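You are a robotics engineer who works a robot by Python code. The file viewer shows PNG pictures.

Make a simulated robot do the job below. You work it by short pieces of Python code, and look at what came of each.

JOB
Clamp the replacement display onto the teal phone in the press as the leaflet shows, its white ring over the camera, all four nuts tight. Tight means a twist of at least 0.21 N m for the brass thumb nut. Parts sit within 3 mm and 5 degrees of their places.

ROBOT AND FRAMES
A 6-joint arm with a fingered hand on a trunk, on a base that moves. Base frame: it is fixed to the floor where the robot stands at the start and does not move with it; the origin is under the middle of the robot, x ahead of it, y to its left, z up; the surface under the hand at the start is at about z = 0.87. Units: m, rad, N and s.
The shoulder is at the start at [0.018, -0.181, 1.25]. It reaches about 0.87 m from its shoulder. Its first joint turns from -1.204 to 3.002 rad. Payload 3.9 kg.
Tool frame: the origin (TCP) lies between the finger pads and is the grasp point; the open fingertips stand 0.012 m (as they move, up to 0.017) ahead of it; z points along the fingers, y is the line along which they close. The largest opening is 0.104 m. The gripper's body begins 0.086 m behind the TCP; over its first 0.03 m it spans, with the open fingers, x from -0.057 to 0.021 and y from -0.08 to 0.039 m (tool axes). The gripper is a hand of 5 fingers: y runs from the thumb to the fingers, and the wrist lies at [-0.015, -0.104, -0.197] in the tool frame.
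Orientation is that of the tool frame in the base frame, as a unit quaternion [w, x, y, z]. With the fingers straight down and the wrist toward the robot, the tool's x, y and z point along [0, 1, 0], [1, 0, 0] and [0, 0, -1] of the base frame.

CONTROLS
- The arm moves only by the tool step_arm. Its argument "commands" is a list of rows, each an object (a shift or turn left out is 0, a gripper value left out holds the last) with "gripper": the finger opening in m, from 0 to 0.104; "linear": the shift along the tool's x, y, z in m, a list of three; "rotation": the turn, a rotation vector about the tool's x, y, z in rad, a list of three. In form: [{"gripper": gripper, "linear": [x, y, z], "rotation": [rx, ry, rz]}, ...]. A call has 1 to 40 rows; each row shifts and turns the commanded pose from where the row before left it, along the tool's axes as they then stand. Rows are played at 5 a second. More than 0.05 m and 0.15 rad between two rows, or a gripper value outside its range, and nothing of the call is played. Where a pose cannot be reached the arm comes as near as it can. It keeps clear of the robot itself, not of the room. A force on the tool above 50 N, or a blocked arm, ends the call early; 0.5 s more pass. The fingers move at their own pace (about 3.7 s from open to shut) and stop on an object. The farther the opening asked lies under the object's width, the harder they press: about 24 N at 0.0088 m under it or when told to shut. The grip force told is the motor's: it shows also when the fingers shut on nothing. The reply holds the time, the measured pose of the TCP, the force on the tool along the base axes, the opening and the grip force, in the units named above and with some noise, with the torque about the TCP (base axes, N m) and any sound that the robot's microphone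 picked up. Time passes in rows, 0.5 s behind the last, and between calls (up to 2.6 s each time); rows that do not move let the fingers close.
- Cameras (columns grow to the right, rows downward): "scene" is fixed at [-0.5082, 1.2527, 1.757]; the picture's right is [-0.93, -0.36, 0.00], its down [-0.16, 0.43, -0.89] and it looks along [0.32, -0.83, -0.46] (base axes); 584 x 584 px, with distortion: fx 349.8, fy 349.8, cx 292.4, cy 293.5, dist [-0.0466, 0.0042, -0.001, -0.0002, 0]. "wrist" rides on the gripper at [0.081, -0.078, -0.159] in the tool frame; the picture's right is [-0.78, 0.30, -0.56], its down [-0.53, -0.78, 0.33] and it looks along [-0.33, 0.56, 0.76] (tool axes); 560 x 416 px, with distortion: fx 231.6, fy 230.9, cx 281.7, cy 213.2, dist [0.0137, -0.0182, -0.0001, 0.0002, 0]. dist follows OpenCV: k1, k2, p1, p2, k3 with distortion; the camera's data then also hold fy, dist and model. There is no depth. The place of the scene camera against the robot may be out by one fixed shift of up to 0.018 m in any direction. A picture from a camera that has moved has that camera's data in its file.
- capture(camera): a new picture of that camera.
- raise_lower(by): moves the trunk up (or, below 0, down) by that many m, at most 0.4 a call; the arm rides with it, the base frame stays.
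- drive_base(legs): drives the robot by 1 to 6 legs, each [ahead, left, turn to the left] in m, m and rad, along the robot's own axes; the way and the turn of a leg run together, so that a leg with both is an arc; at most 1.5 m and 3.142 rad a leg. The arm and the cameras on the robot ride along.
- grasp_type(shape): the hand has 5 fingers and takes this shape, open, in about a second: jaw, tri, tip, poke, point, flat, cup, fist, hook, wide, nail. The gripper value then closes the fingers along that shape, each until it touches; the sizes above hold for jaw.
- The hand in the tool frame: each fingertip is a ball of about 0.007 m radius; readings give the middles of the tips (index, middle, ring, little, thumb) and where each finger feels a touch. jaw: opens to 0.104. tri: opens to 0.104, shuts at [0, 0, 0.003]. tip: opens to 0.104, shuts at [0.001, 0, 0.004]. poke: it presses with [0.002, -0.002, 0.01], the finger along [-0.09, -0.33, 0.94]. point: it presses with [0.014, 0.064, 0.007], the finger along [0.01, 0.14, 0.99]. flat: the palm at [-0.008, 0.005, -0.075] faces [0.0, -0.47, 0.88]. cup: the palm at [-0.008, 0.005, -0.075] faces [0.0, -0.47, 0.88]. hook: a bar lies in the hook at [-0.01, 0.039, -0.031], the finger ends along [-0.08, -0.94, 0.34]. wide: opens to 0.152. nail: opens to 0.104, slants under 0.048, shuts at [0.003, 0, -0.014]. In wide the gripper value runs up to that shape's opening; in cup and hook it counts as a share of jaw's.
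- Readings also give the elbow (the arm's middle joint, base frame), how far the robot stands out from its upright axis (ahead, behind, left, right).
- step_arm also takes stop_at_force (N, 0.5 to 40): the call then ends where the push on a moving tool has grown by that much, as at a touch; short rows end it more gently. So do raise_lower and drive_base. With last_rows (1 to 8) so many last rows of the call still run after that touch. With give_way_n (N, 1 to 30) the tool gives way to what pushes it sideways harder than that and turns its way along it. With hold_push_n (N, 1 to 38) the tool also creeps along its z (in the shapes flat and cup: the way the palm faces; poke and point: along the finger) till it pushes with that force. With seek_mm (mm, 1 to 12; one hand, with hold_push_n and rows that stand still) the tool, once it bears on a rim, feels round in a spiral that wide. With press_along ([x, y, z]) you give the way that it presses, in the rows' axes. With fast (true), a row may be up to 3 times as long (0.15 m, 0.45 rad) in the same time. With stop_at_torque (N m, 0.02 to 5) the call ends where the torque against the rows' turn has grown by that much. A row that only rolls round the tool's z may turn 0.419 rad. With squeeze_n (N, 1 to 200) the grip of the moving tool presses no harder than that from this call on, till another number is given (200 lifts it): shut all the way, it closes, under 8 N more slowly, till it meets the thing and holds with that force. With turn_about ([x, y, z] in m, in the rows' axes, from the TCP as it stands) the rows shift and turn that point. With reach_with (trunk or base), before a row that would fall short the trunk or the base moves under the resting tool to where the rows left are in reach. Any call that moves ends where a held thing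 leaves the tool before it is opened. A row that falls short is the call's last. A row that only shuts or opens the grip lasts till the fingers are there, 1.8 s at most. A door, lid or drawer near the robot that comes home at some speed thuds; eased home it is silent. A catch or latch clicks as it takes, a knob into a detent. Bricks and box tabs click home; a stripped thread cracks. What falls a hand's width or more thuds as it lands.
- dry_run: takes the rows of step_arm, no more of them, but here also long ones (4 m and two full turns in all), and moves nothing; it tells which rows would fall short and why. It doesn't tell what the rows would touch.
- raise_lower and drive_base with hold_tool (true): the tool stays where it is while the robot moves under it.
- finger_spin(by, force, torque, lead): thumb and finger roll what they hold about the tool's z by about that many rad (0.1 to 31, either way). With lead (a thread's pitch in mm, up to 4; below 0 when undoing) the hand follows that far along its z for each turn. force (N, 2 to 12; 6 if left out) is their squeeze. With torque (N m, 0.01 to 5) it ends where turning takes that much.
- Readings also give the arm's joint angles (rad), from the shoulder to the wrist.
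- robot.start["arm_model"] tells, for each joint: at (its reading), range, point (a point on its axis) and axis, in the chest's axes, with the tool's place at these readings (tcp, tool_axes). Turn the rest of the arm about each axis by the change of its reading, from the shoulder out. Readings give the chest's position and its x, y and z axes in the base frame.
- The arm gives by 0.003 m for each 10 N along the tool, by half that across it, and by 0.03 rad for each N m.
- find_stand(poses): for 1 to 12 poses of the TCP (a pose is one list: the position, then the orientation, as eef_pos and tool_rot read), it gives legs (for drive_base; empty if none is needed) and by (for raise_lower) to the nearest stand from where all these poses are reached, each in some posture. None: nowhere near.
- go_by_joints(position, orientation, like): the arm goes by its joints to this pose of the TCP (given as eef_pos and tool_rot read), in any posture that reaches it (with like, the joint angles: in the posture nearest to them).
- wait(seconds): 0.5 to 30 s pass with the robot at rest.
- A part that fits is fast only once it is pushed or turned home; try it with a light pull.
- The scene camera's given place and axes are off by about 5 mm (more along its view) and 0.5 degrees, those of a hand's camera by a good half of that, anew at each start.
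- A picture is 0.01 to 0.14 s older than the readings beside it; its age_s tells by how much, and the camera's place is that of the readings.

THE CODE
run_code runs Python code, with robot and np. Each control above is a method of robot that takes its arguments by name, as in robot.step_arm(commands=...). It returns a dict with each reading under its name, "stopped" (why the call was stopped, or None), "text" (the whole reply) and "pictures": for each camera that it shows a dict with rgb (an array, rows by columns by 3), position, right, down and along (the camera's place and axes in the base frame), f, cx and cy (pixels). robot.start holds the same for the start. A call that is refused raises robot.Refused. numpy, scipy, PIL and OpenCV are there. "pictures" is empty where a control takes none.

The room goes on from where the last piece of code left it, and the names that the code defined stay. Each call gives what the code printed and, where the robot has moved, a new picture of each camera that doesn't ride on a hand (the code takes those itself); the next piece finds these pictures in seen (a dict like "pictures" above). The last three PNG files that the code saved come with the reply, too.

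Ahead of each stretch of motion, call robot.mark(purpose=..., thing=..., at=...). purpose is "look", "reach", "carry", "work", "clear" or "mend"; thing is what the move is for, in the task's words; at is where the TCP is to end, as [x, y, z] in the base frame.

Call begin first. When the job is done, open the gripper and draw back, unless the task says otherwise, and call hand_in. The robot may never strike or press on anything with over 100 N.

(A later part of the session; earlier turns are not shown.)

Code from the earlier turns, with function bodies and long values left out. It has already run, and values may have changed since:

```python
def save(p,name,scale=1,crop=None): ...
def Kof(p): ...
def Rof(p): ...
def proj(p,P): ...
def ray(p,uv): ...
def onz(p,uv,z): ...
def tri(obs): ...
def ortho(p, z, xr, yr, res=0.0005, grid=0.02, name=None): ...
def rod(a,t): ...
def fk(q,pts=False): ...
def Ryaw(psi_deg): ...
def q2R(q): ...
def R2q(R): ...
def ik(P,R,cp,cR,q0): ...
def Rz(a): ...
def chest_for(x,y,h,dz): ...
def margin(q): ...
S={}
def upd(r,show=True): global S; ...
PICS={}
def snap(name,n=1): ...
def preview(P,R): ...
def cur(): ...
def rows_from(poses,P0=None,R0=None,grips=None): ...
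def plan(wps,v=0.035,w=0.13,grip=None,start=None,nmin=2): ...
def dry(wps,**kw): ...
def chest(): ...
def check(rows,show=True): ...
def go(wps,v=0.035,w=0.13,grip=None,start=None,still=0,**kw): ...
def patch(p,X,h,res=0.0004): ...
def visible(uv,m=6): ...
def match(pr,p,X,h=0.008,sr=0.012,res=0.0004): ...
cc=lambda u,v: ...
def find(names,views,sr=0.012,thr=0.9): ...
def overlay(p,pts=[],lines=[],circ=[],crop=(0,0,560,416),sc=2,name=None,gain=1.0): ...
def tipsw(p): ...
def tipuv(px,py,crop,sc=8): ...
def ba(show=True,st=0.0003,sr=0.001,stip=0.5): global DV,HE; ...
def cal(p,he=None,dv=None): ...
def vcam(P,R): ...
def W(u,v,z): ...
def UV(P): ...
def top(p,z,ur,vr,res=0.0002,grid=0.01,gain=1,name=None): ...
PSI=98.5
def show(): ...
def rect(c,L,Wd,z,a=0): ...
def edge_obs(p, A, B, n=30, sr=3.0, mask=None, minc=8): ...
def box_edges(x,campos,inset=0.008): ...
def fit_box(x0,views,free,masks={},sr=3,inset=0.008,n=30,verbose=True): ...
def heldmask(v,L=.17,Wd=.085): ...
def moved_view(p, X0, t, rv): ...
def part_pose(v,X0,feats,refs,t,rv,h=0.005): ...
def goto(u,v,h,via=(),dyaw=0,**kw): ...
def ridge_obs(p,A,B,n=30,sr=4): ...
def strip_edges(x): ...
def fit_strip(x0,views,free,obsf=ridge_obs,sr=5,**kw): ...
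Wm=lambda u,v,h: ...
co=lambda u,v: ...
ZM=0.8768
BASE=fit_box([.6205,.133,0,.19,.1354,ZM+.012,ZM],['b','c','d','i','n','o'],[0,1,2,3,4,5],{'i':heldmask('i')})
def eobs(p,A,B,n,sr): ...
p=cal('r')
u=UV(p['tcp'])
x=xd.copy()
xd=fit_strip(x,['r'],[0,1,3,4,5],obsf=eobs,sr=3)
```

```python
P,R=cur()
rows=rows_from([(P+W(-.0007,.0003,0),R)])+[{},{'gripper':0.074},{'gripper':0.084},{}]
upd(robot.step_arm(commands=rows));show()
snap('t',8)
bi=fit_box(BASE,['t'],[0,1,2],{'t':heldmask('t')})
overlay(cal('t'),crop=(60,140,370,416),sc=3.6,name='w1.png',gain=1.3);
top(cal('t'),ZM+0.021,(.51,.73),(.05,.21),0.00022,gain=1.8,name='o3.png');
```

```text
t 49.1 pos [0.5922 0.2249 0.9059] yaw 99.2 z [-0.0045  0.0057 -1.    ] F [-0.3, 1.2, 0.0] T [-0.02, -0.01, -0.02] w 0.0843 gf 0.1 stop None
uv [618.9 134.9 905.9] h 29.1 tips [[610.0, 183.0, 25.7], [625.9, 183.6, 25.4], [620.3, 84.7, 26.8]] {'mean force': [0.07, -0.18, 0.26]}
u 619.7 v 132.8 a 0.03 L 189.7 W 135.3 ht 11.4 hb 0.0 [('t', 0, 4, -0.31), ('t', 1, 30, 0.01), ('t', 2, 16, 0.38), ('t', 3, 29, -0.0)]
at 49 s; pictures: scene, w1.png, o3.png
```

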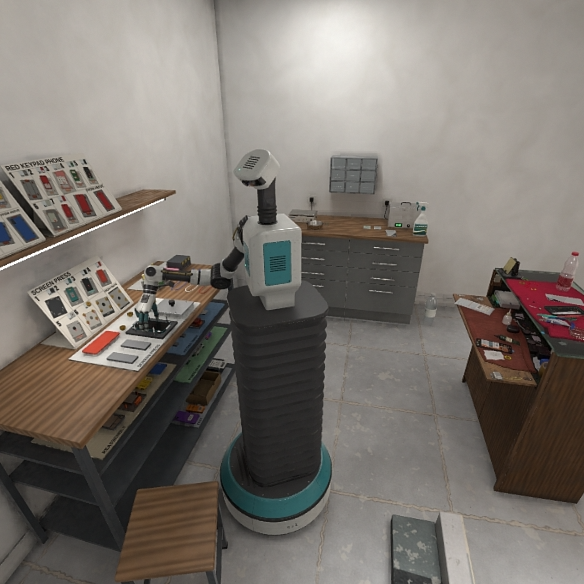

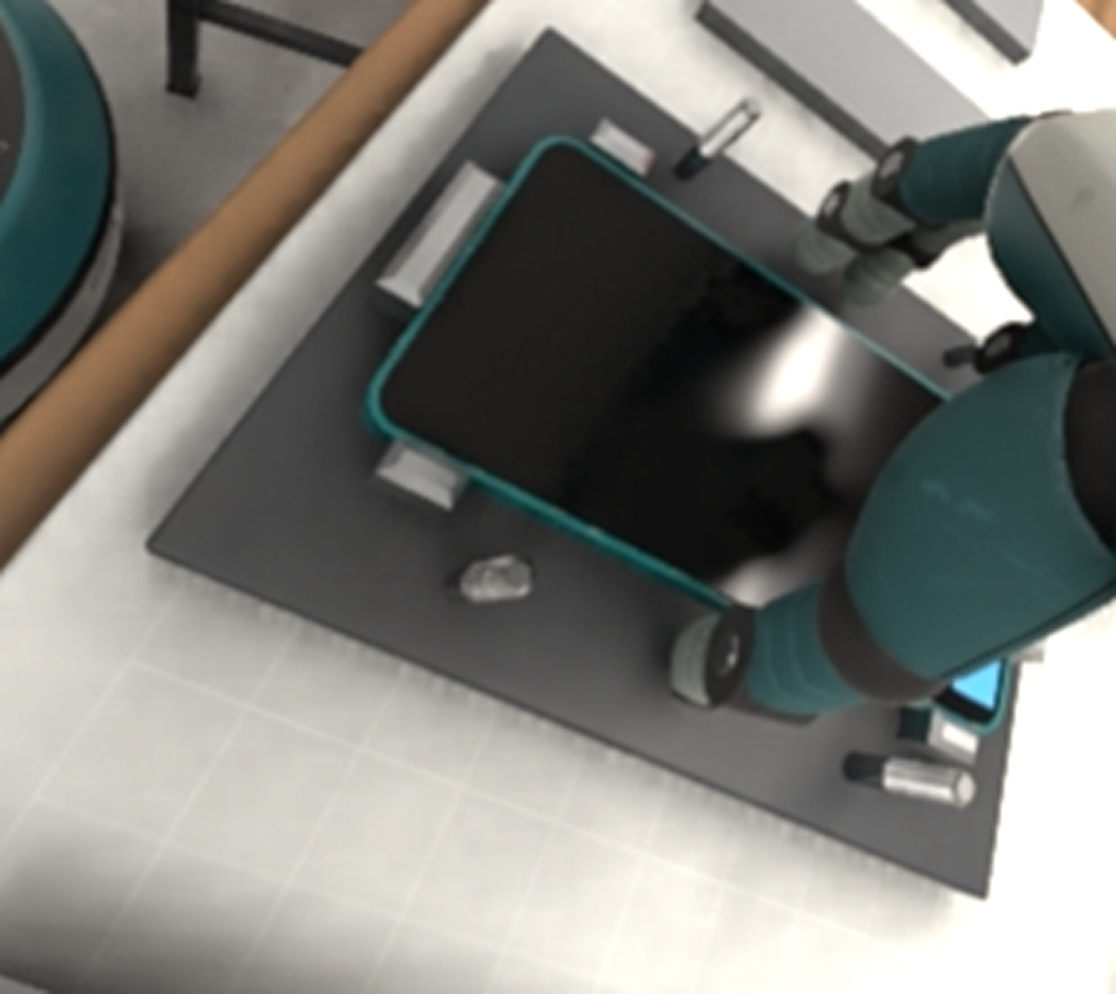

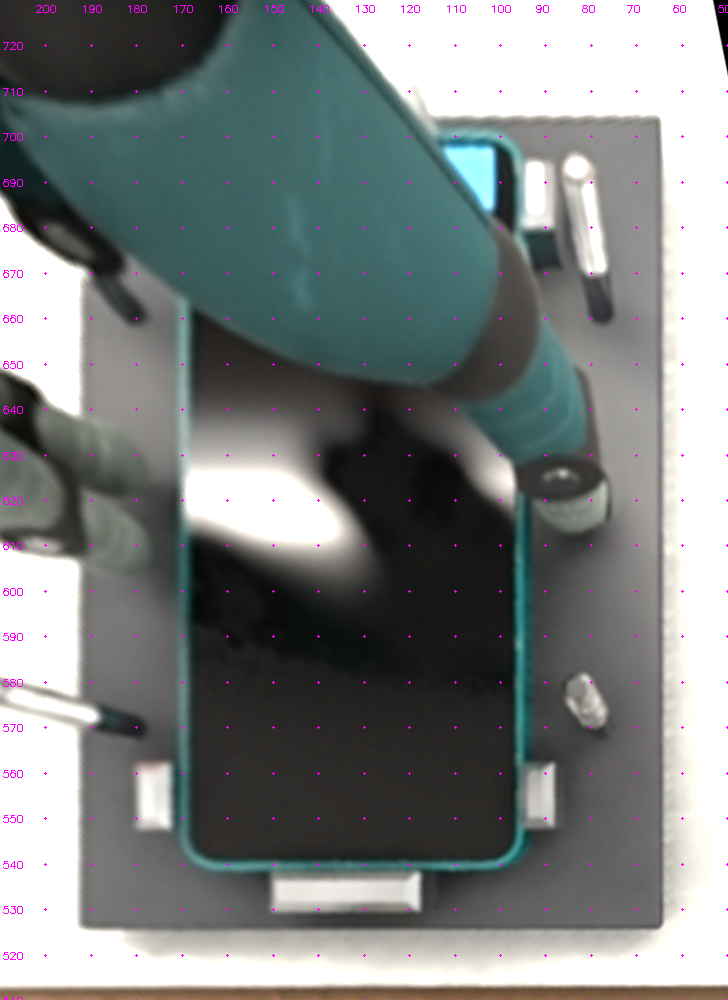

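```python
robot.mark(purpose='reach',thing='red pad',at=Wm(769,291,16.3).tolist())
go([(Wm(619,135,68),PSI),(Wm(690,205,82),55)],v=0.025,grip=0.088,still=1);snap('u',6)
go([(Wm(760,282,58),14),(Wm(769,291,34),8.5)],v=0.025,still=1);show();snap('v',6)
PADv=fit_box([.7692,.291,0,.075,.162,ZM+.0145,ZM+.0145],['v'],[0,1,2])
save(PICS['u'],'w1.png',2.5,(0,36,460,416));save(PICS['v'],'w2.png',2.5,(0,0,460,416))
```

```text
t 51.6 pos [0.6517 0.3041 0.9585] yaw 55.0 z [ 0.0044  0.0007 -1.    ] F [-0.3, -0.2, 1.0] T [-0.02, 0.04, 0.01] w 0.088 gf 0.1 stop None
t 53.7 pos [0.7185 0.4024 0.9116] yaw 8.4 z [-0.0056 -0.0004 -1.    ] F [0.8, 0.2, 0.5] T [0.01, 0.02, -0.01] w 0.0881 gf 0.0 stop None
uv [770.1 291.8 911.6] h 34.8 tips [[821.0, 299.7, 30.8], [819.9, 283.0, 31.2], [717.3, 291.7, 32.2]] {}
u 769.7 v 290.6 a -0.01 L 75.0 W 162.0 ht 14.5 hb 14.5 [('v', 0, 24, 0.0), ('v', 1, 20, 0.07), ('v', 2, 30, -0.0), ('v', 3, 3, -0.5)]
at 54 s; pictures: scene, w1.png, w2.png
```

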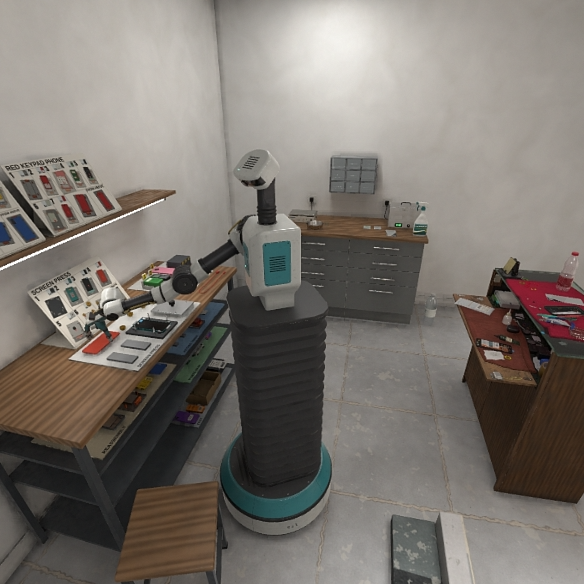

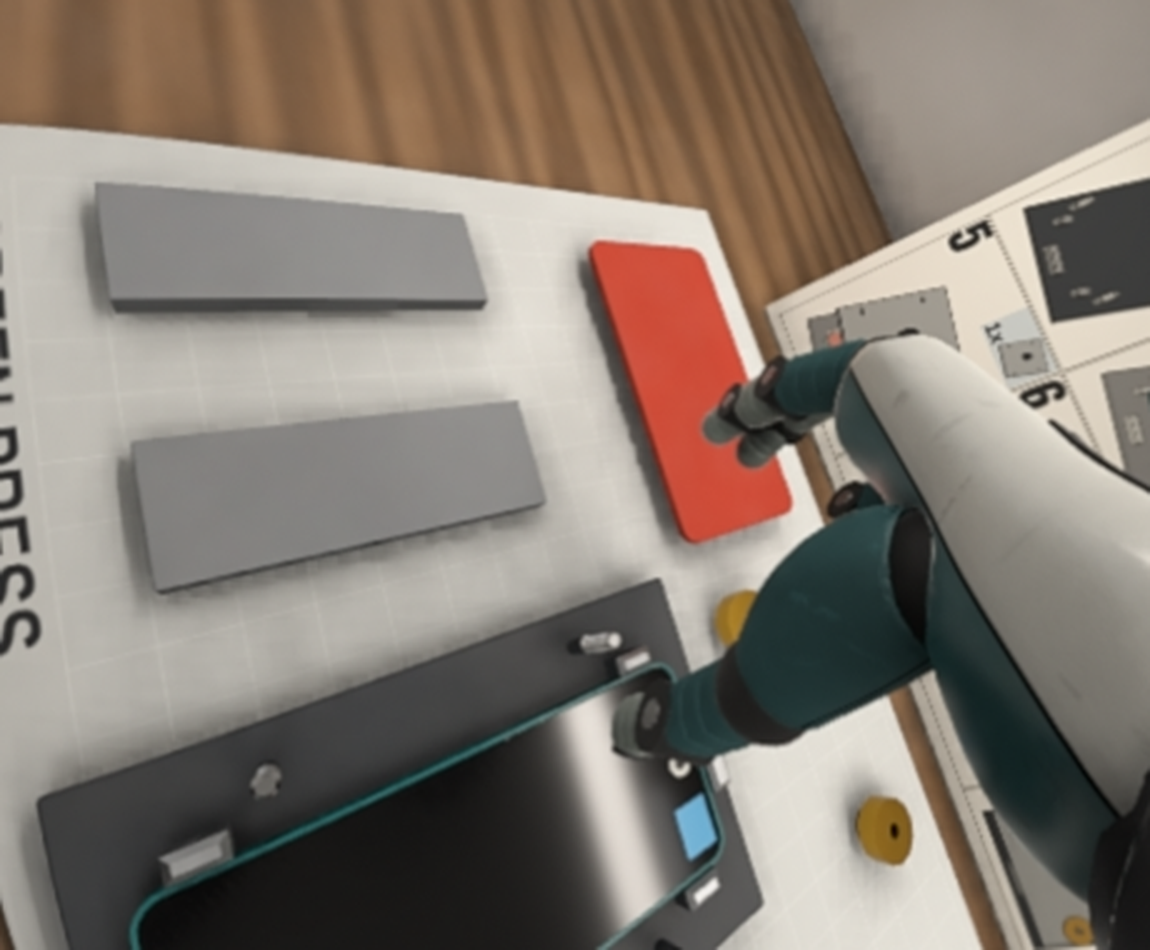

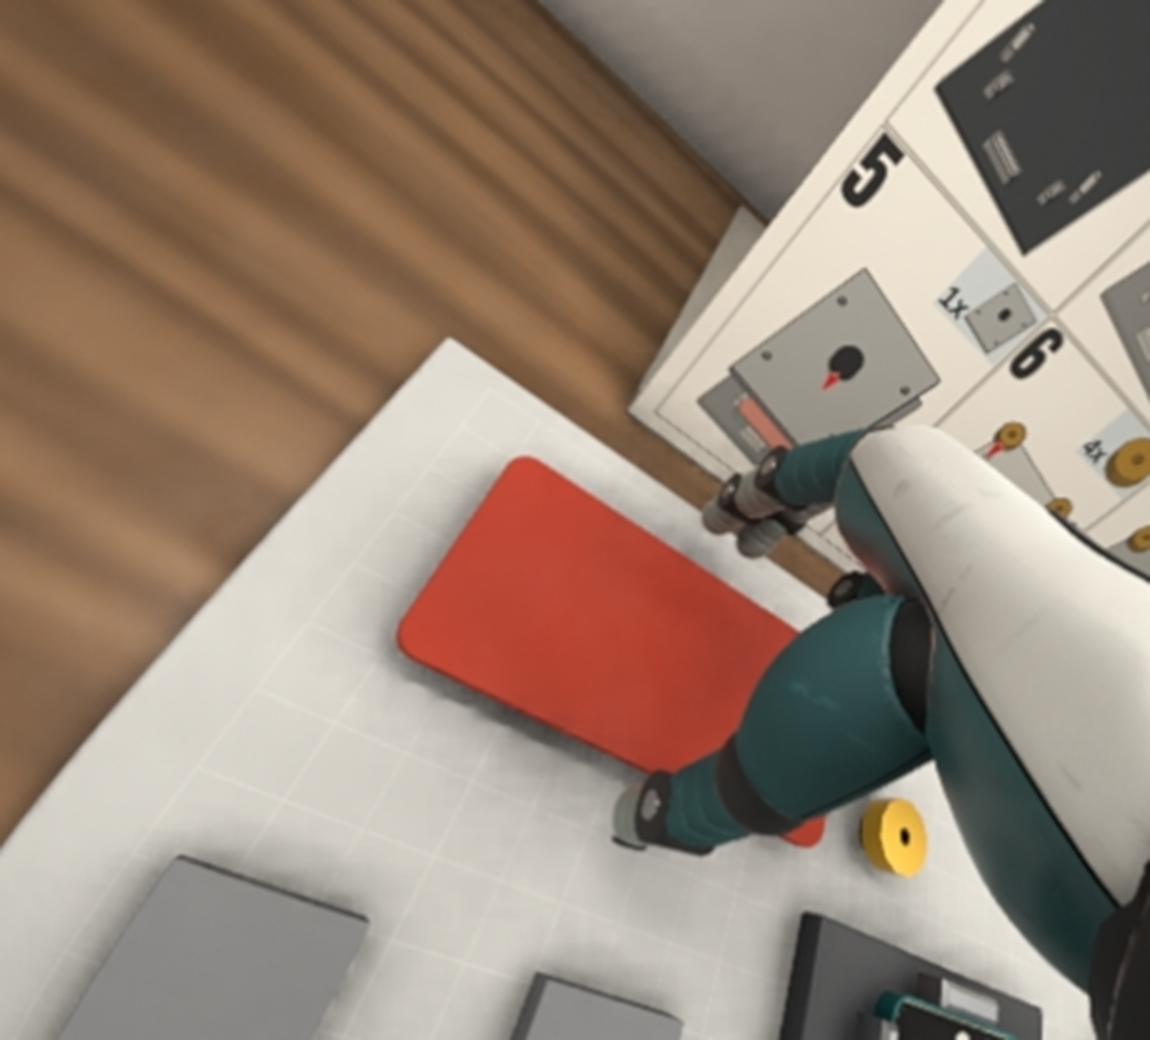

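```python
goto(770.2,290.8,16.2,sp=0.007,stop_at_force=4)
assert S['stopped'] is None
upd(robot.step_arm(commands=[{'gripper':0.064},{},{}],squeeze_n=7));show();print(S['fingertips'])
snap('w',6);p=cal('w')
xd=fit_strip([.7697,.2906,ZM+.013,0,0,0,.075,.162],['w'],[0,1,5],obsf=eobs,sr=5)
xd=fit_strip(xd,['w'],[0,1,5,6,7],obsf=eobs,sr=3)
overlay(p,lines=[np.linspace(a,b,10) for a,b in strip_edges(xd)],crop=(90,140,370,380),sc=4,name='w1.png',gain=1.1);
```

```text
t 55.7 pos [0.7171 0.402  0.8922] yaw 8.3 z [-0.0041 -0.0017 -1.    ] F [-1.0, -0.1, -0.4] T [0.0, 0.02, 0.01] w 0.0881 gf 0.0 stop None
uv [768.6 291.6 892.2] h 15.4 tips [[819.5, 299.6, 11.5], [818.5, 282.9, 11.9], [715.8, 291.5, 12.7]] {}
t 57.1 pos [0.7169 0.4023 0.8921] yaw 8.3 z [-0.0041 -0.0017 -1.    ] F [-0.3, 0.6, 0.1] T [0.0, -0.01, -0.01] w 0.0722 gf 7.3 stop None
uv [768.5 291.9 892.1] h 15.3 tips [[810.6, 300.6, 11.4], [810.9, 283.2, 11.1], [726.0, 291.4, 12.8]] {'mean force': [0.09, -0.05, 0.31], 'touch': [[0.0087, 0.037, 0.0029], [-0.0088, 0.037, 0.0032], None, None, [0.0008, -0.0383, 0.0037]]}
[[0.0088, 0.0421, 0.0037], [-0.0086, 0.0425, 0.004], [-0.0247, -0.007, -0.0634], [-0.036, -0.008, -0.0677], [-0.0006, -0.0425, 0.0027]]
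['w'] u 770.5 v 291.3 h 13.0 rot [0.   0.   0.07] L W [ 75. 162.] [(0, 32, -0.0), (1, 10, 1.87), (2, 40, 0.0)]
['w'] u 769.7 v 290.0 h 13.0 rot [0.   0.   0.02] L W [ 76.5 164.6] [(0, 31, -0.01), (1, 26, 0.0), (2, 40, -0.0), (3, 9, 0.0)]
at 57 s; pictures: scene, w1.png
```

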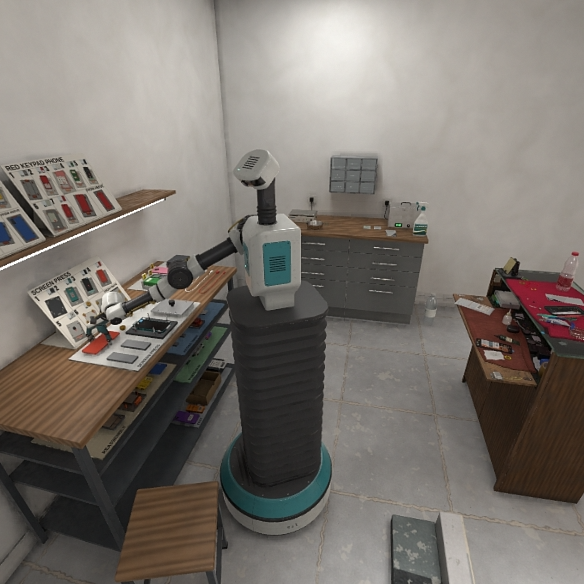

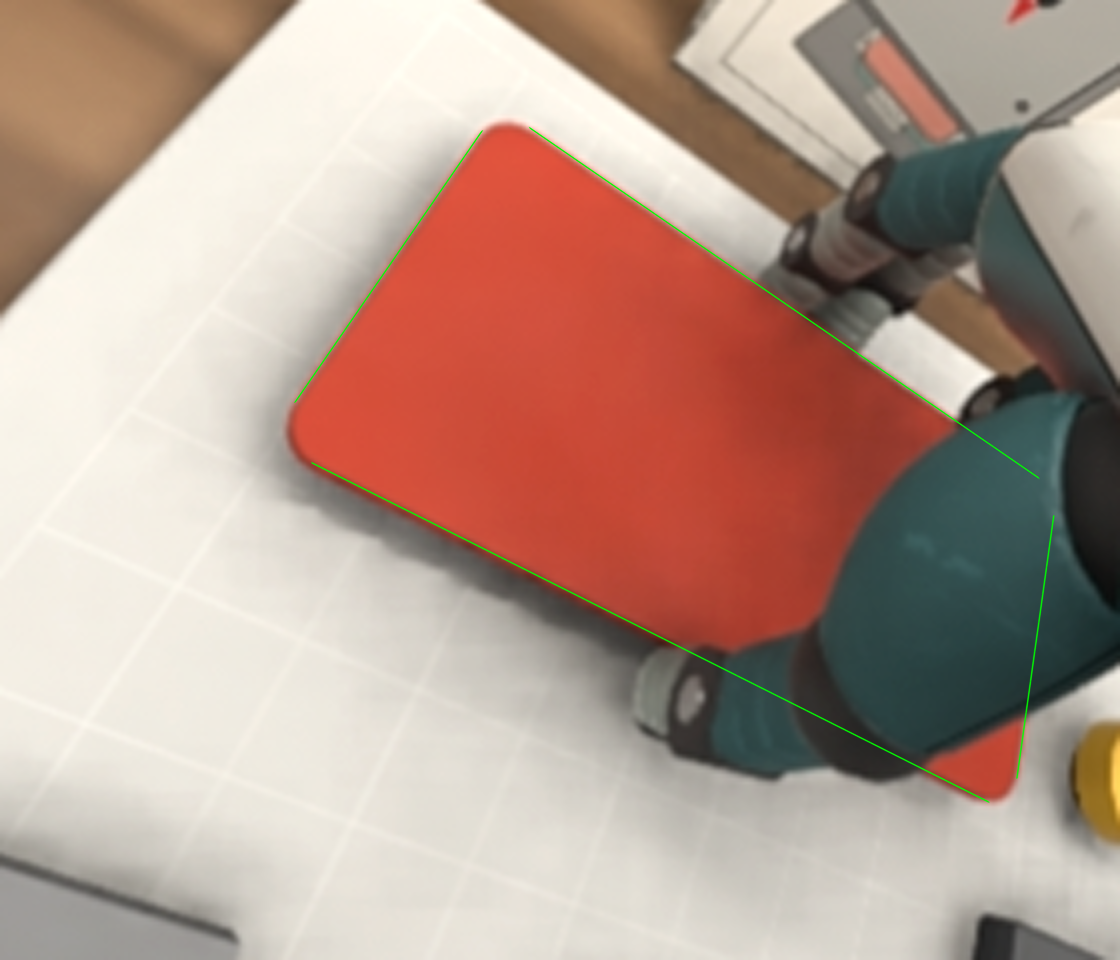

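```python
robot.mark(purpose='carry',thing='red pad',at=Wm(619.3,133.5,27).tolist())
go([(Wm(768.5,291.9,42),8.5),(Wm(745,275,76),22),(Wm(660,170,84),80),(Wm(619.3,133.5,70),98.4),(Wm(619.3,133.5,36),98.4)],v=0.02,w=0.12,still=1);show()
snap('x',6);p=cal('x');u=UV(p['tcp'])
xd=fit_strip([u[0]+.0007,u[1]-.0005,u[2],0,0,0,.162,.0753],['x'],[0,1,5],obsf=eobs,sr=4)
xd=fit_strip(xd,['x'],[0,1,2,3,4,5],obsf=eobs,sr=3)
bi=fit_box(BASE,['x'],[0,1,2],{'x':heldmask('x')})
overlay(p,lines=[np.linspace(a,b,10) for a,b in strip_edges(xd)],crop=(60,140,370,416),sc=3.6,name='w1.png',gain=1.2);
top(p,ZM+0.024,(.51,.73),(.05,.21),0.00022,gain=1.3,name='o3.png');
```

```text
t 62.1 pos [0.5945 0.2232 0.9123] yaw 98.3 z [ 0.004   0.0003 -1.    ] F [-0.1, -0.9, 0.3] T [0.04, 0.06, 0.0] w 0.0717 gf 7.1 stop None
uv [621.  132.9 912.3] h 35.5 tips [[611.6, 175.4, 30.9], [628.7, 175.6, 31.3], [621.4, 90.4, 32.8]] {'touch': [[0.009, 0.0385, 0.003], [-0.0075, 0.0387, 0.0029], None, None, [0.0004, -0.0364, 0.0025]]}
['x'] u 620.6 v 132.8 h 35.5 rot [0.   0.   0.13] L W [162.   75.3] [(0, 9, 1.11), (1, 40, -0.01), (2, 32, 0.24), (3, 26, -1.15)]
['x'] u 620.5 v 131.9 h 36.1 rot [1.26 1.05 0.4 ] L W [162.   75.3] [(0, 9, -0.01), (1, 40, -0.01), (2, 32, -0.0), (3, 23, 0.11)]
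u 619.8 v 133.8 a 0.11 L 189.7 W 135.3 ht 11.4 hb 0.0 [('x', 0, 4, -0.44), ('x', 1, 30, -0.0), ('x', 2, 16, 0.37), ('x', 3, 28, -0.0)]
at 62 s; pictures: scene, w1.png, o3.png
```

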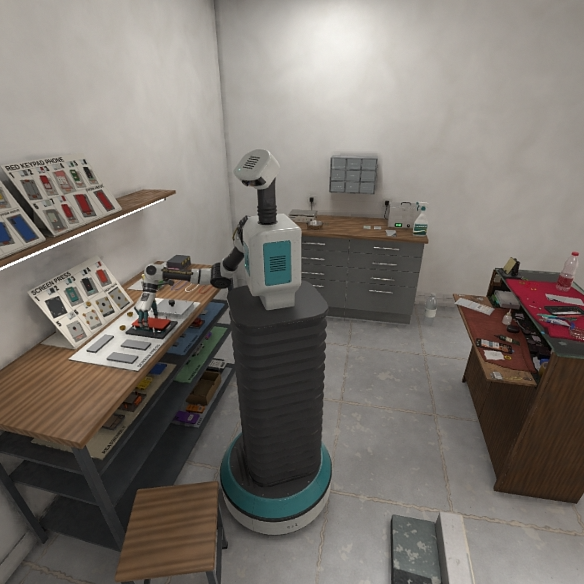

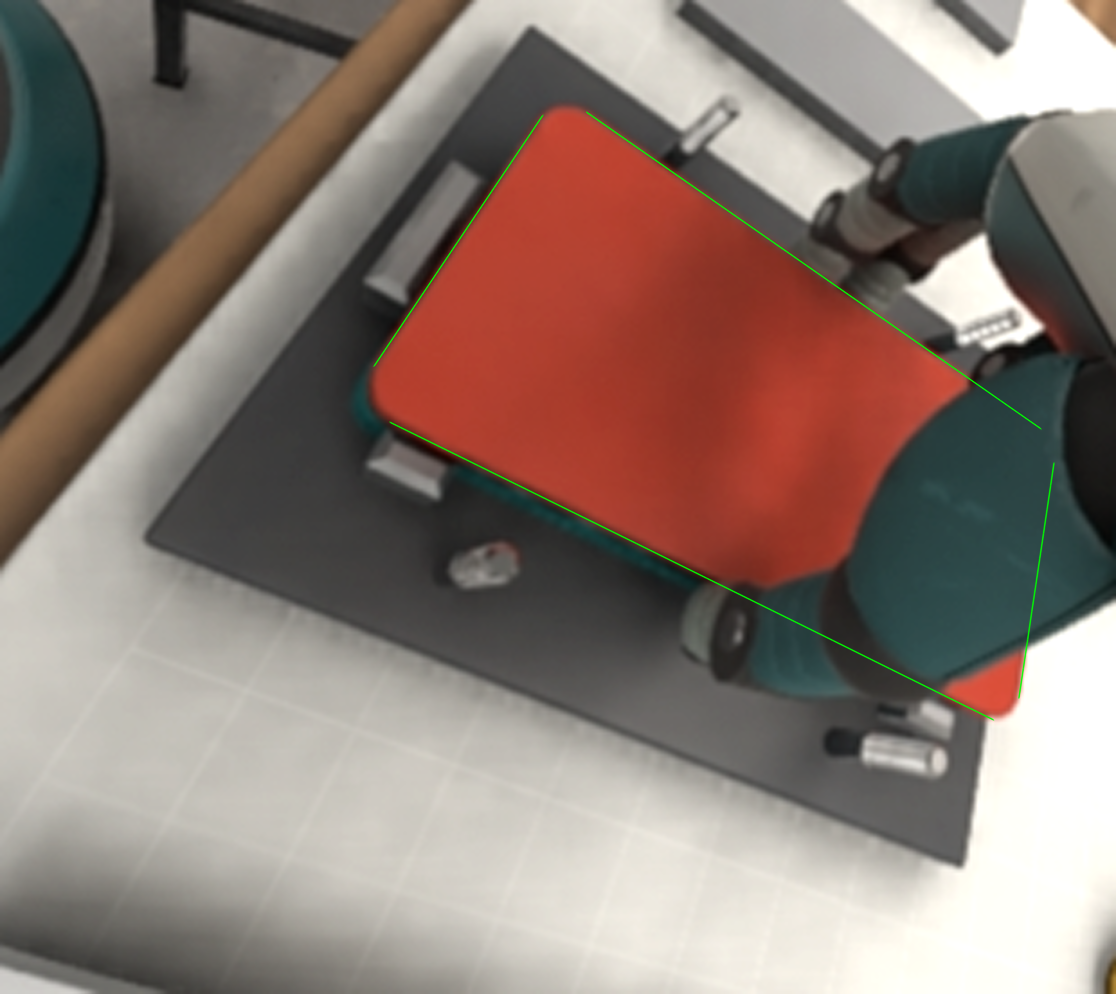

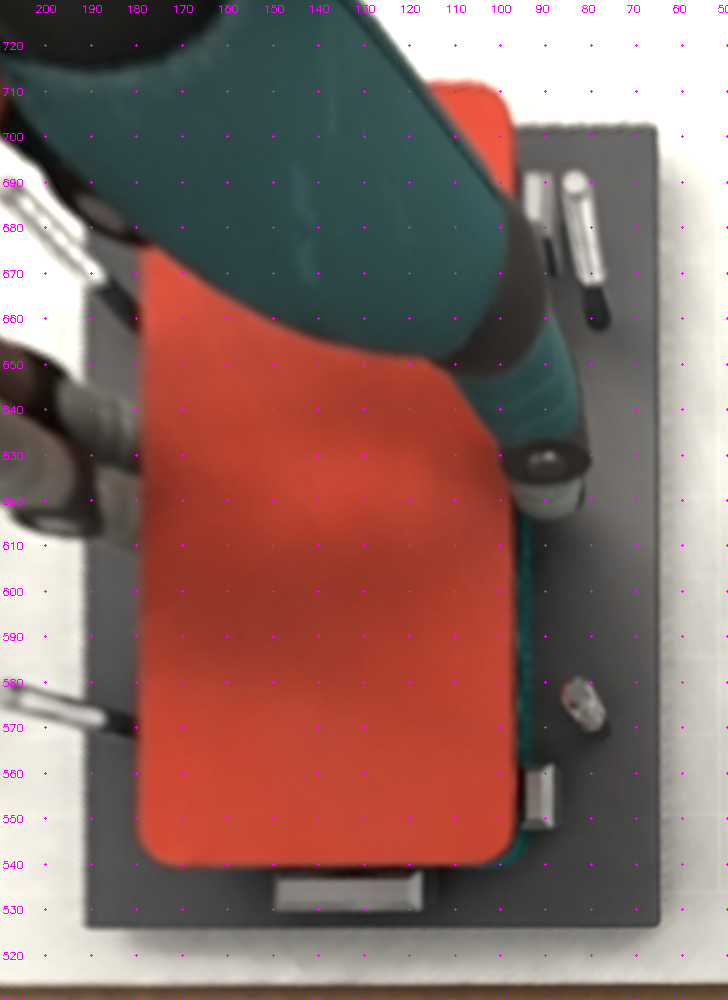

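```python
goto(619.8,133.3,26,via=[(619.8,133.3,33)],sp=0.0025,stop_at_force=3,still=1)
snap('y',6);p=cal('y');u=UV(p['tcp'])
x=xd.copy();x[:3]=[u[0],u[1]-.0005,u[2]];x=fit_strip(x,['y'],[0,1,2,3,4,5],obsf=eobs,sr=3)
bi=fit_box(BASE,['y'],[0,1,2],{'y':heldmask('y')})
top(p,ZM+0.024,(.51,.73),(.05,.21),0.00022,gain=1.3,name='o3.png');
```

```text
t 64.0 pos [0.5936 0.2231 0.9047] yaw 98.3 z [ 0.0038  0.0023 -1.    ] F [0.6, 0.8, 0.6] T [0.03, 0.01, -0.02] w 0.0705 gf 7.2 stop stopped in row 6: the force on the tool changed by as much as was asked; the commanded pose now lies on the row's line, as far along as the tool got
uv [620.1 132.9 904.7] h 27.9 tips [[612.5, 175.9, 24.2], [627.8, 175.7, 23.8], [620.5, 90.4, 25.1]] {'touch': [[0.0082, 0.0383, 0.0029], [-0.0084, 0.0389, 0.0029], None, None, [0.0, -0.0367, 0.0033]]}
['y'] u 619.4 v 133.6 h 28.3 rot [ 0.94 -0.13 -0.13] L W [162.   75.3] [(0, 9, 0.0), (1, 31, -0.01), (2, 31, -0.0), (3, 23, 0.06)]
u 619.7 v 133.8 a 0.11 L 189.7 W 135.3 ht 11.4 hb 0.0 [('y', 0, 3, -0.37), ('y', 1, 30, 0.0), ('y', 2, 15, 0.5), ('y', 3, 28, -0.06)]
at 64 s; pictures: scene, o3.png
```

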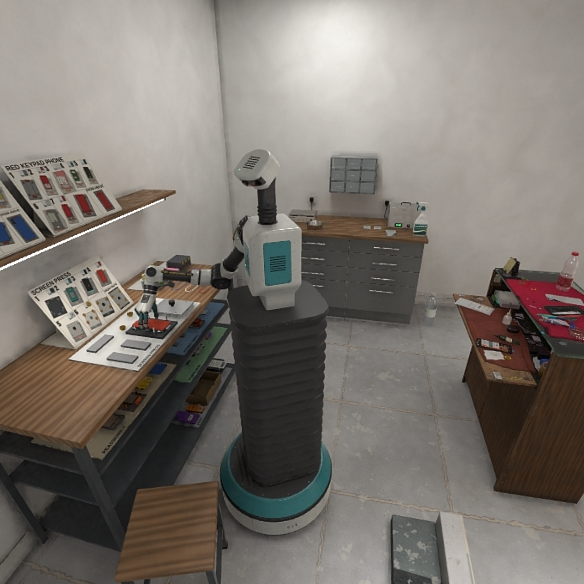

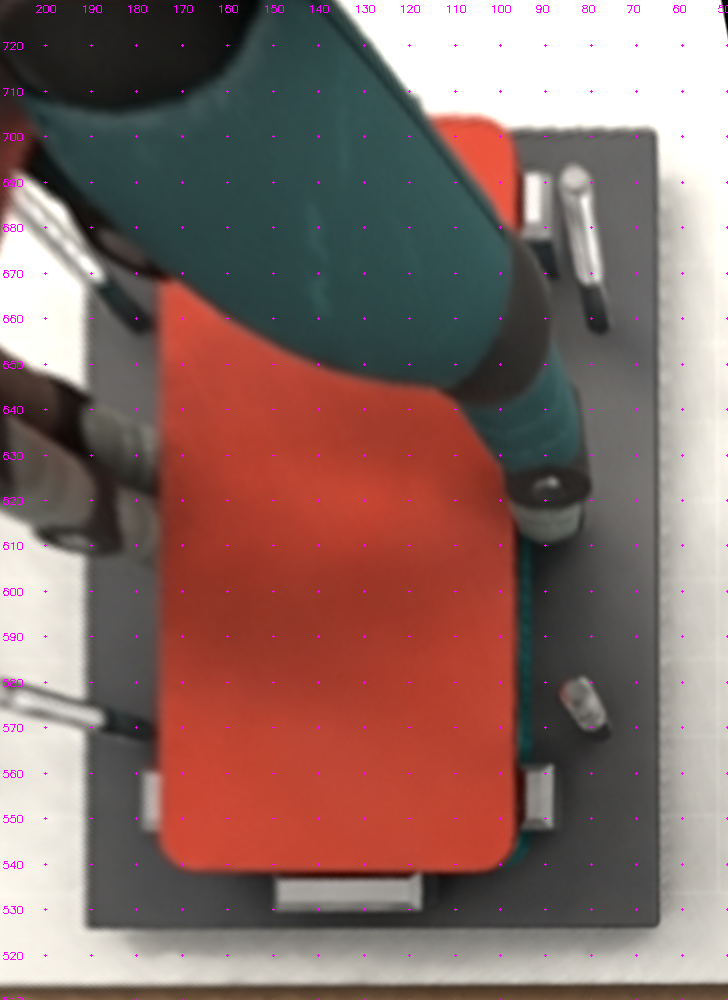

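```python
robot.mark(purpose='clear',thing='red pad',at=Wm(620,133,28).tolist())
upd(robot.step_arm(commands=[{'gripper':0.086},{}]));show()
snap('z',6);p=cal('z')
x=xd.copy();x[:6]=[.6197,.1335,ZM+.027,0,0,0];x=fit_strip(x,['z'],[0,1,2,3,4,5],obsf=eobs,sr=3)
bi=fit_box(BASE,['z'],[0,1,2],{'z':heldmask('z')})
c5=lambda u,v:((u+.5)/5.5-.5+165,(v+.5)/5.5-.5)
c2=lambda u,v:((u+.5)/2-.5,(v+.5)/2-.5)
for nm,a,b in [('fl',(218,458),(772,440)),('fr',(330,496),(854,283)),('nl',(159,553),(1019,683)),('nr',(288,587),(1060,502)),('knob',(253,518),(1003,396))]:
    X,e=tri([(cal('0'),c2(*a)),(cal('o'),c5(*b))]);print(nm,UV(X)*1e3-[0,0,ZM*1e3],e)
save(np.hstack([top(cal(k),ZM+0.048,(.56,.68),(.07,.20),0.0003,gain=1.2) for k in 'com']),'o1.png')
save(np.hstack([top(cal(k),ZM+0.048,(.56,.68),(.07,.20),0.0003,gain=1.2) for k in 'dun']),'o2.png')
top(p,ZM+0.026,(.51,.73),(.05,.21),0.00025,gain=1.3,name='o3.png');
for a in (98.5,53.5,8.5):
    check(plan([(Wm(620,133,70),98),(Wm(612,-55,90),a),(Wm(612,-55,45),a),(Wm(612,-55,100),a),(Wm(620,133,100),a)]))
```

```text
t 65.5 pos [0.5936 0.2232 0.9044] yaw 98.3 z [ 0.0038  0.0023 -1.    ] F [-0.2, -0.1, -0.4] T [0.02, -0.03, 0.03] w 0.0852 gf 0.0 stop None
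uv [620.1 133.  904.4] h 27.6 tips [[613.1, 183.0, 23.4], [628.4, 183.5, 23.7], [619.7, 81.4, 24.7]] {'mean force': [0.1, 0.36, 0.28]}
['z'] u 619.5 v 133.8 h 26.1 rot [ 0.17  0.05 -0.01] L W [162.   75.3] [(0, 8, 0.02), (1, 34, 0.04), (2, 32, -0.0), (3, 23, 0.0)]
u 619.6 v 133.8 a 0.12 L 189.7 W 135.3 ht 11.4 hb 0.0 [('z', 0, 3, -0.38), ('z', 1, 30, -0.0), ('z', 2, 16, 0.5), ('z', 3, 28, -0.01)]
fl [666.4854   0.3633  17.8987] [array([ 0.1, -0.1]), array([0.1, 0.1])]
fr [ 666.8838 -107.1025   17.8862] [array([-0.,  0.]), array([-0., -0.])]
nl [570.9225   0.7382  18.1226] [array([ 0., -0.]), array([0., 0.])]
nr [ 571.0232 -107.5872   17.8435] [array([ 0.1, -0.1]), array([0.1, 0.1])]
knob [618.9501 -53.4314  45.7461] [array([ 0.6, -0.7]), array([0.5, 0.9])]
[0.49 0.45 0.46 0.49 0.54 0.59 0.61 0.61 0.6  0.6  0.61 0.61 0.61 0.59 0.56 0.5  0.44 0.41] [ 0.4   0.62  0.    1.55  1.17 -1.6  -0.95]
[ 0.49  0.46  0.53  0.64  0.8   0.8   0.78  0.11 -0.08  0.16  0.17 -0.02 -0.02  0.46  0.34  0.25 -0.13 -0.22 -0.21] [-1.05  2.33  0.    1.64 -0.91 -0.19  3.  ]
[ 0.49  0.46  0.53  0.6   0.67  0.75  0.73  0.69  0.66  0.64  0.62  0.62 -0.03 -0.05 -0.05 -0.02  0.67  0.66 -0.06 -0.05  0.48  0.32  0.22  0.14
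  0.09  0.07] [-1.09  2.45  0.    1.92  0.3  -0.63  2.62]
at 66 s; pictures: scene, o1.png, o2.png, o3.png
```

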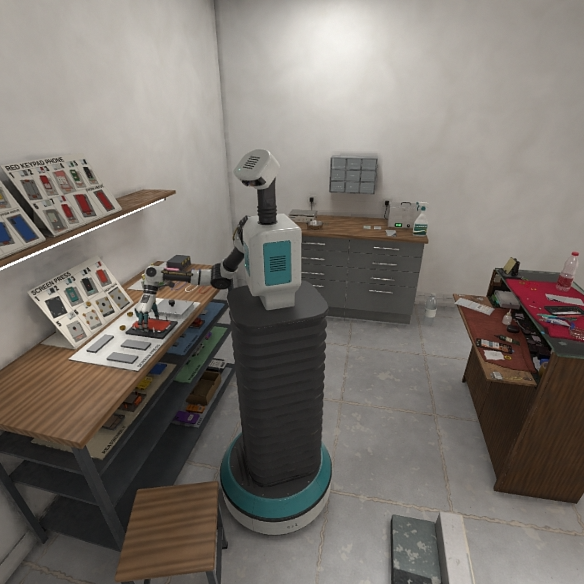

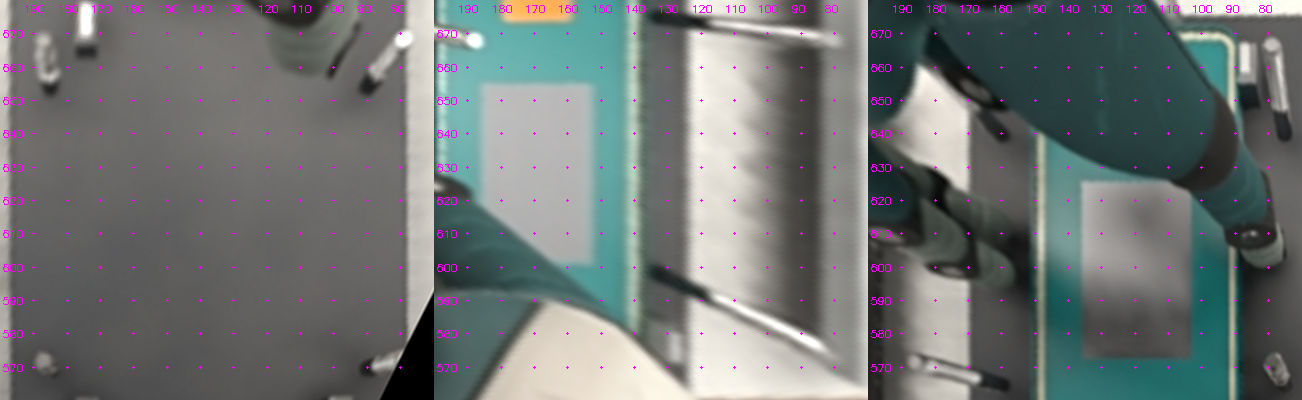

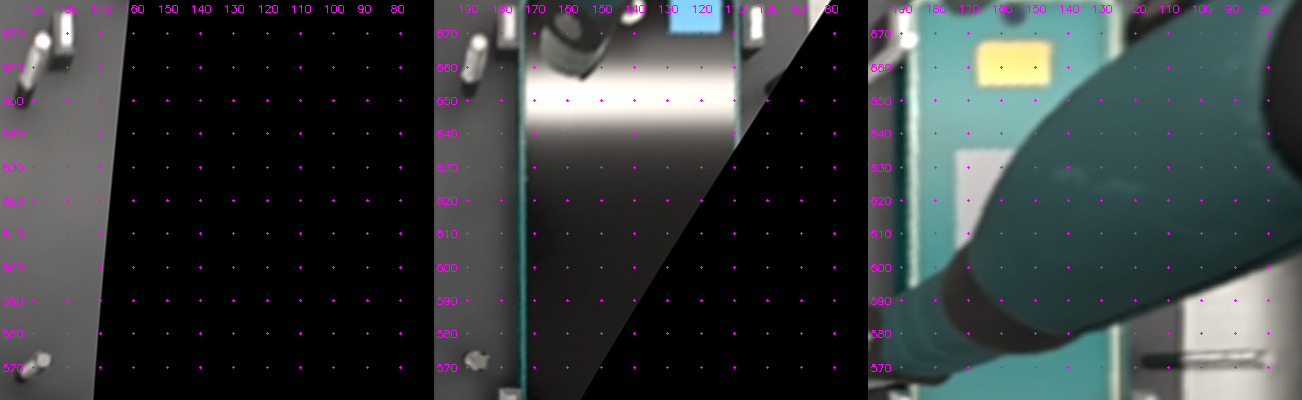

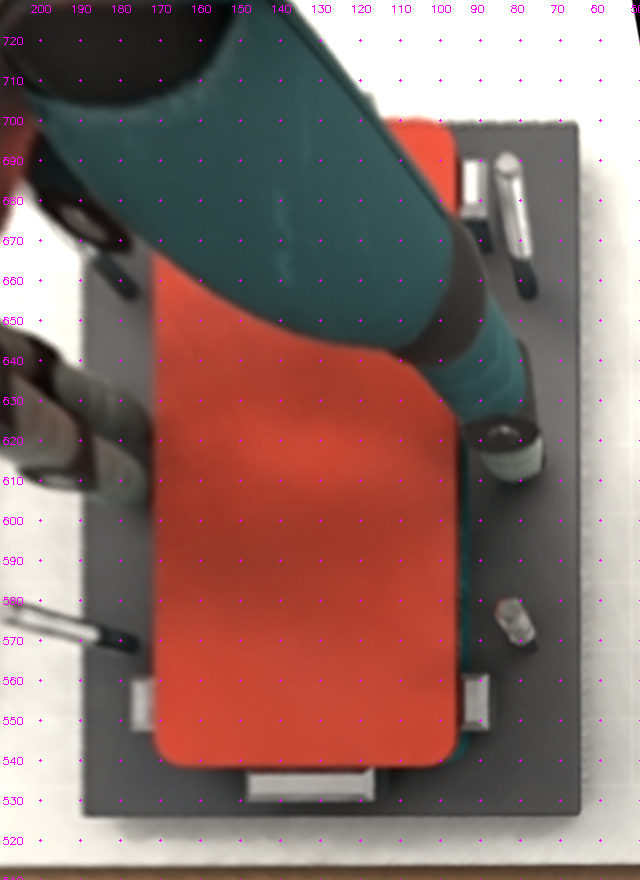

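```python
robot.mark(purpose='reach',thing='top plate of the press',at=Wm(618.8,-53.4,42).tolist())
wp=[(Wm(620,133,62),PSI),(Wm(620,90,80),PSI),(Wm(619,-25,80),PSI),(Wm(618.8,-53.4,66),PSI)]
rows=plan(wp,v=0.022)
for i,r_ in enumerate(rows):
    if i>=2:r_['gripper']=0.044
print(robot.dry_run(commands=rows)['text'][:60])
upd(robot.step_arm(commands=rows+[{}]));show();print(S['joint angles'])
snap('A',6);p=cal('A')
overlay(p,crop=(60,140,400,416),sc=3.4,name='w1.png');
top(p,ZM+0.018,(.52,.72),(-.13,.03),0.00022,name='o3.png');
```

```text
every row is in reach
fingertips at the last pose, as now be
t 68.5 pos [0.6171 0.039  0.9409] yaw 98.3 z [ 0.0038  0.0023 -1.    ] F [0.6, 0.2, 0.1] T [-0.01, 0.01, -0.01] w 0.0451 gf 0.1 stop None
uv [616.1 -52.6 940.9] h 64.1 tips [[607.7, -24.1, 59.9], [624.0, -24.3, 60.6], [616.2, -82.3, 61.8]] {}
[0.143, 1.038, 0.0, 1.321, 1.639, -1.395, -1.318]
at 68 s; pictures: scene, w1.png, o3.png
```

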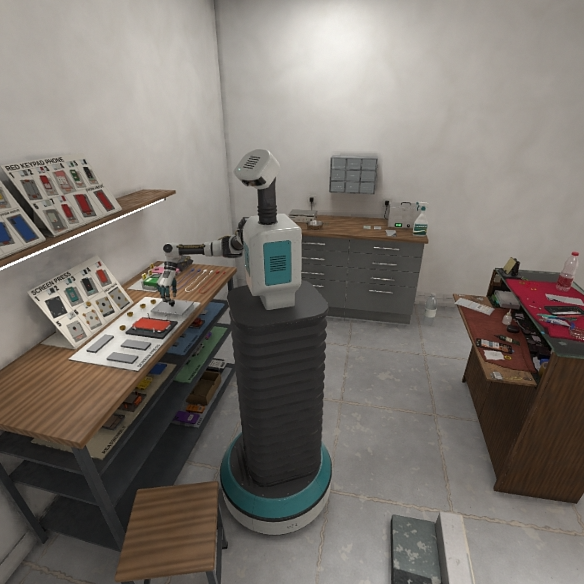

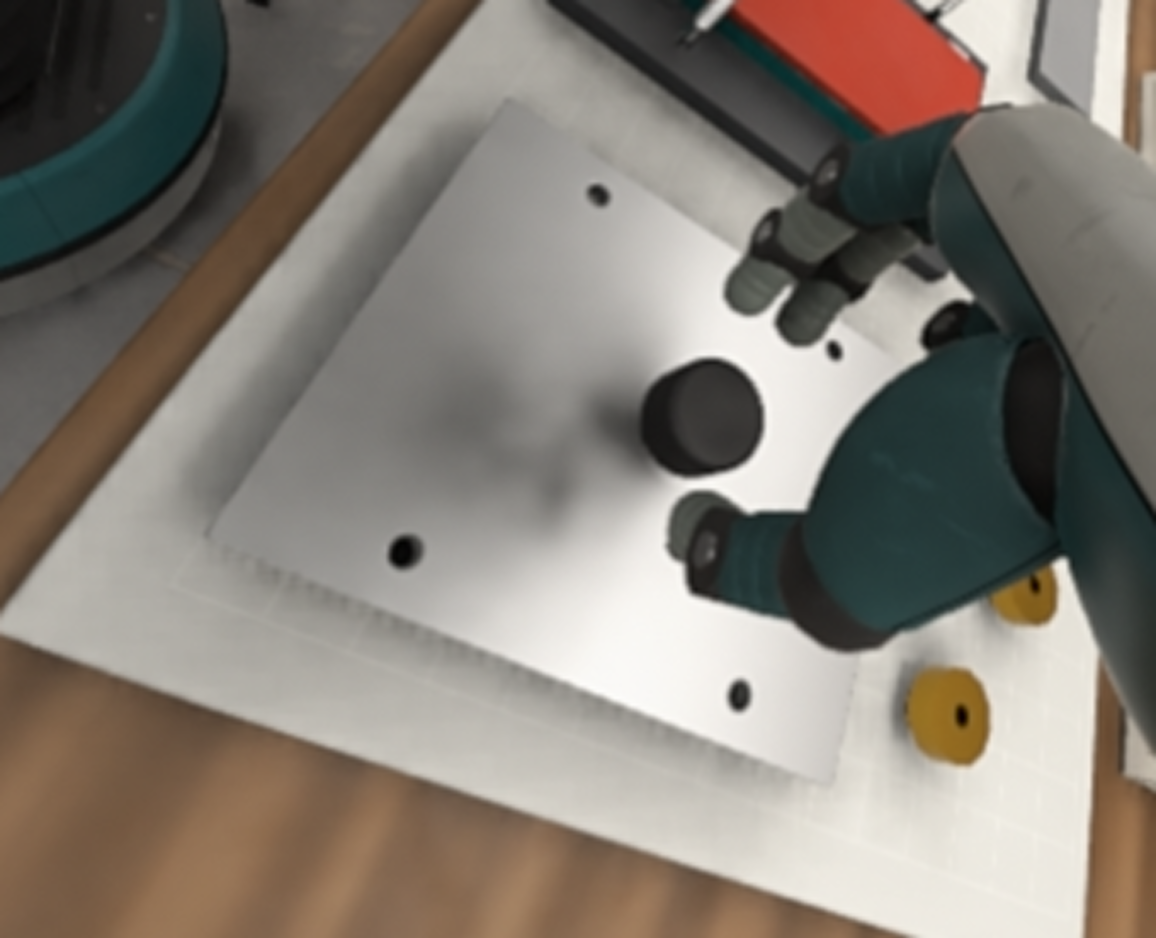

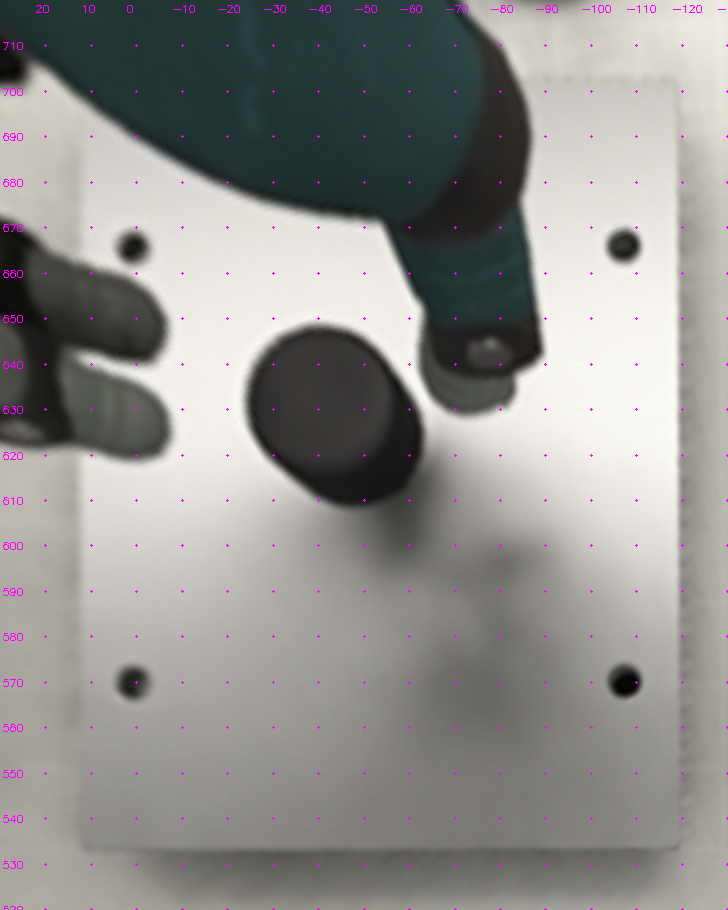

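```python
goto(618.2,-53.6,42,via=[(618.2,-53.6,56)],sp=0.007,stop_at_force=4)
assert S['stopped'] is None
upd(robot.step_arm(commands=[{'gripper':0.012},{},{}],squeeze_n=20));show();print(S['fingertips'])
snap('B',6);p=cal('B')
overlay(p,crop=(60,140,400,416),sc=3.4,name='w1.png');
top(p,ZM+0.018,(.52,.72),(-.13,.03),0.00022,name='o3.png');
```

```text
t 70.1 pos [0.622  0.0372 0.92  ] yaw 98.3 z [ 0.0038  0.0023 -1.    ] F [-0.3, 0.8, -0.2] T [0.01, 0.0, 0.0] w 0.0451 gf 0.0 stop None
uv [620.7 -55.1 920. ] h 43.2 tips [[612.3, -26.6, 39.0], [628.6, -26.8, 39.7], [620.8, -84.8, 40.9]] {}
t 71.7 pos [0.6218 0.0374 0.9197] yaw 98.3 z [ 0.0038  0.0023 -1.    ] F [-0.9, 1.4, 0.2] T [-0.01, 0.02, 0.03] w 0.0261 gf 13.6 stop None
uv [620.5 -54.9 919.7] h 42.9 tips [[611.2, -34.9, 38.5], [629.8, -36.7, 39.8], [620.9, -72.4, 40.1]] {'mean force': [-0.45, 0.86, 0.02], 'touch': [[0.0065, 0.0155, 0.004], [-0.0059, 0.0141, 0.0031], None, None, [0.0005, -0.0135, 0.0014]]}
[[0.0094, 0.02, 0.0044], [-0.0092, 0.0183, 0.0032], [-0.0251, -0.0069, -0.0629], [-0.0356, -0.0078, -0.0683], [-0.0005, -0.0175, 0.0028]]
at 72 s; pictures: scene, w1.png, o3.png
```

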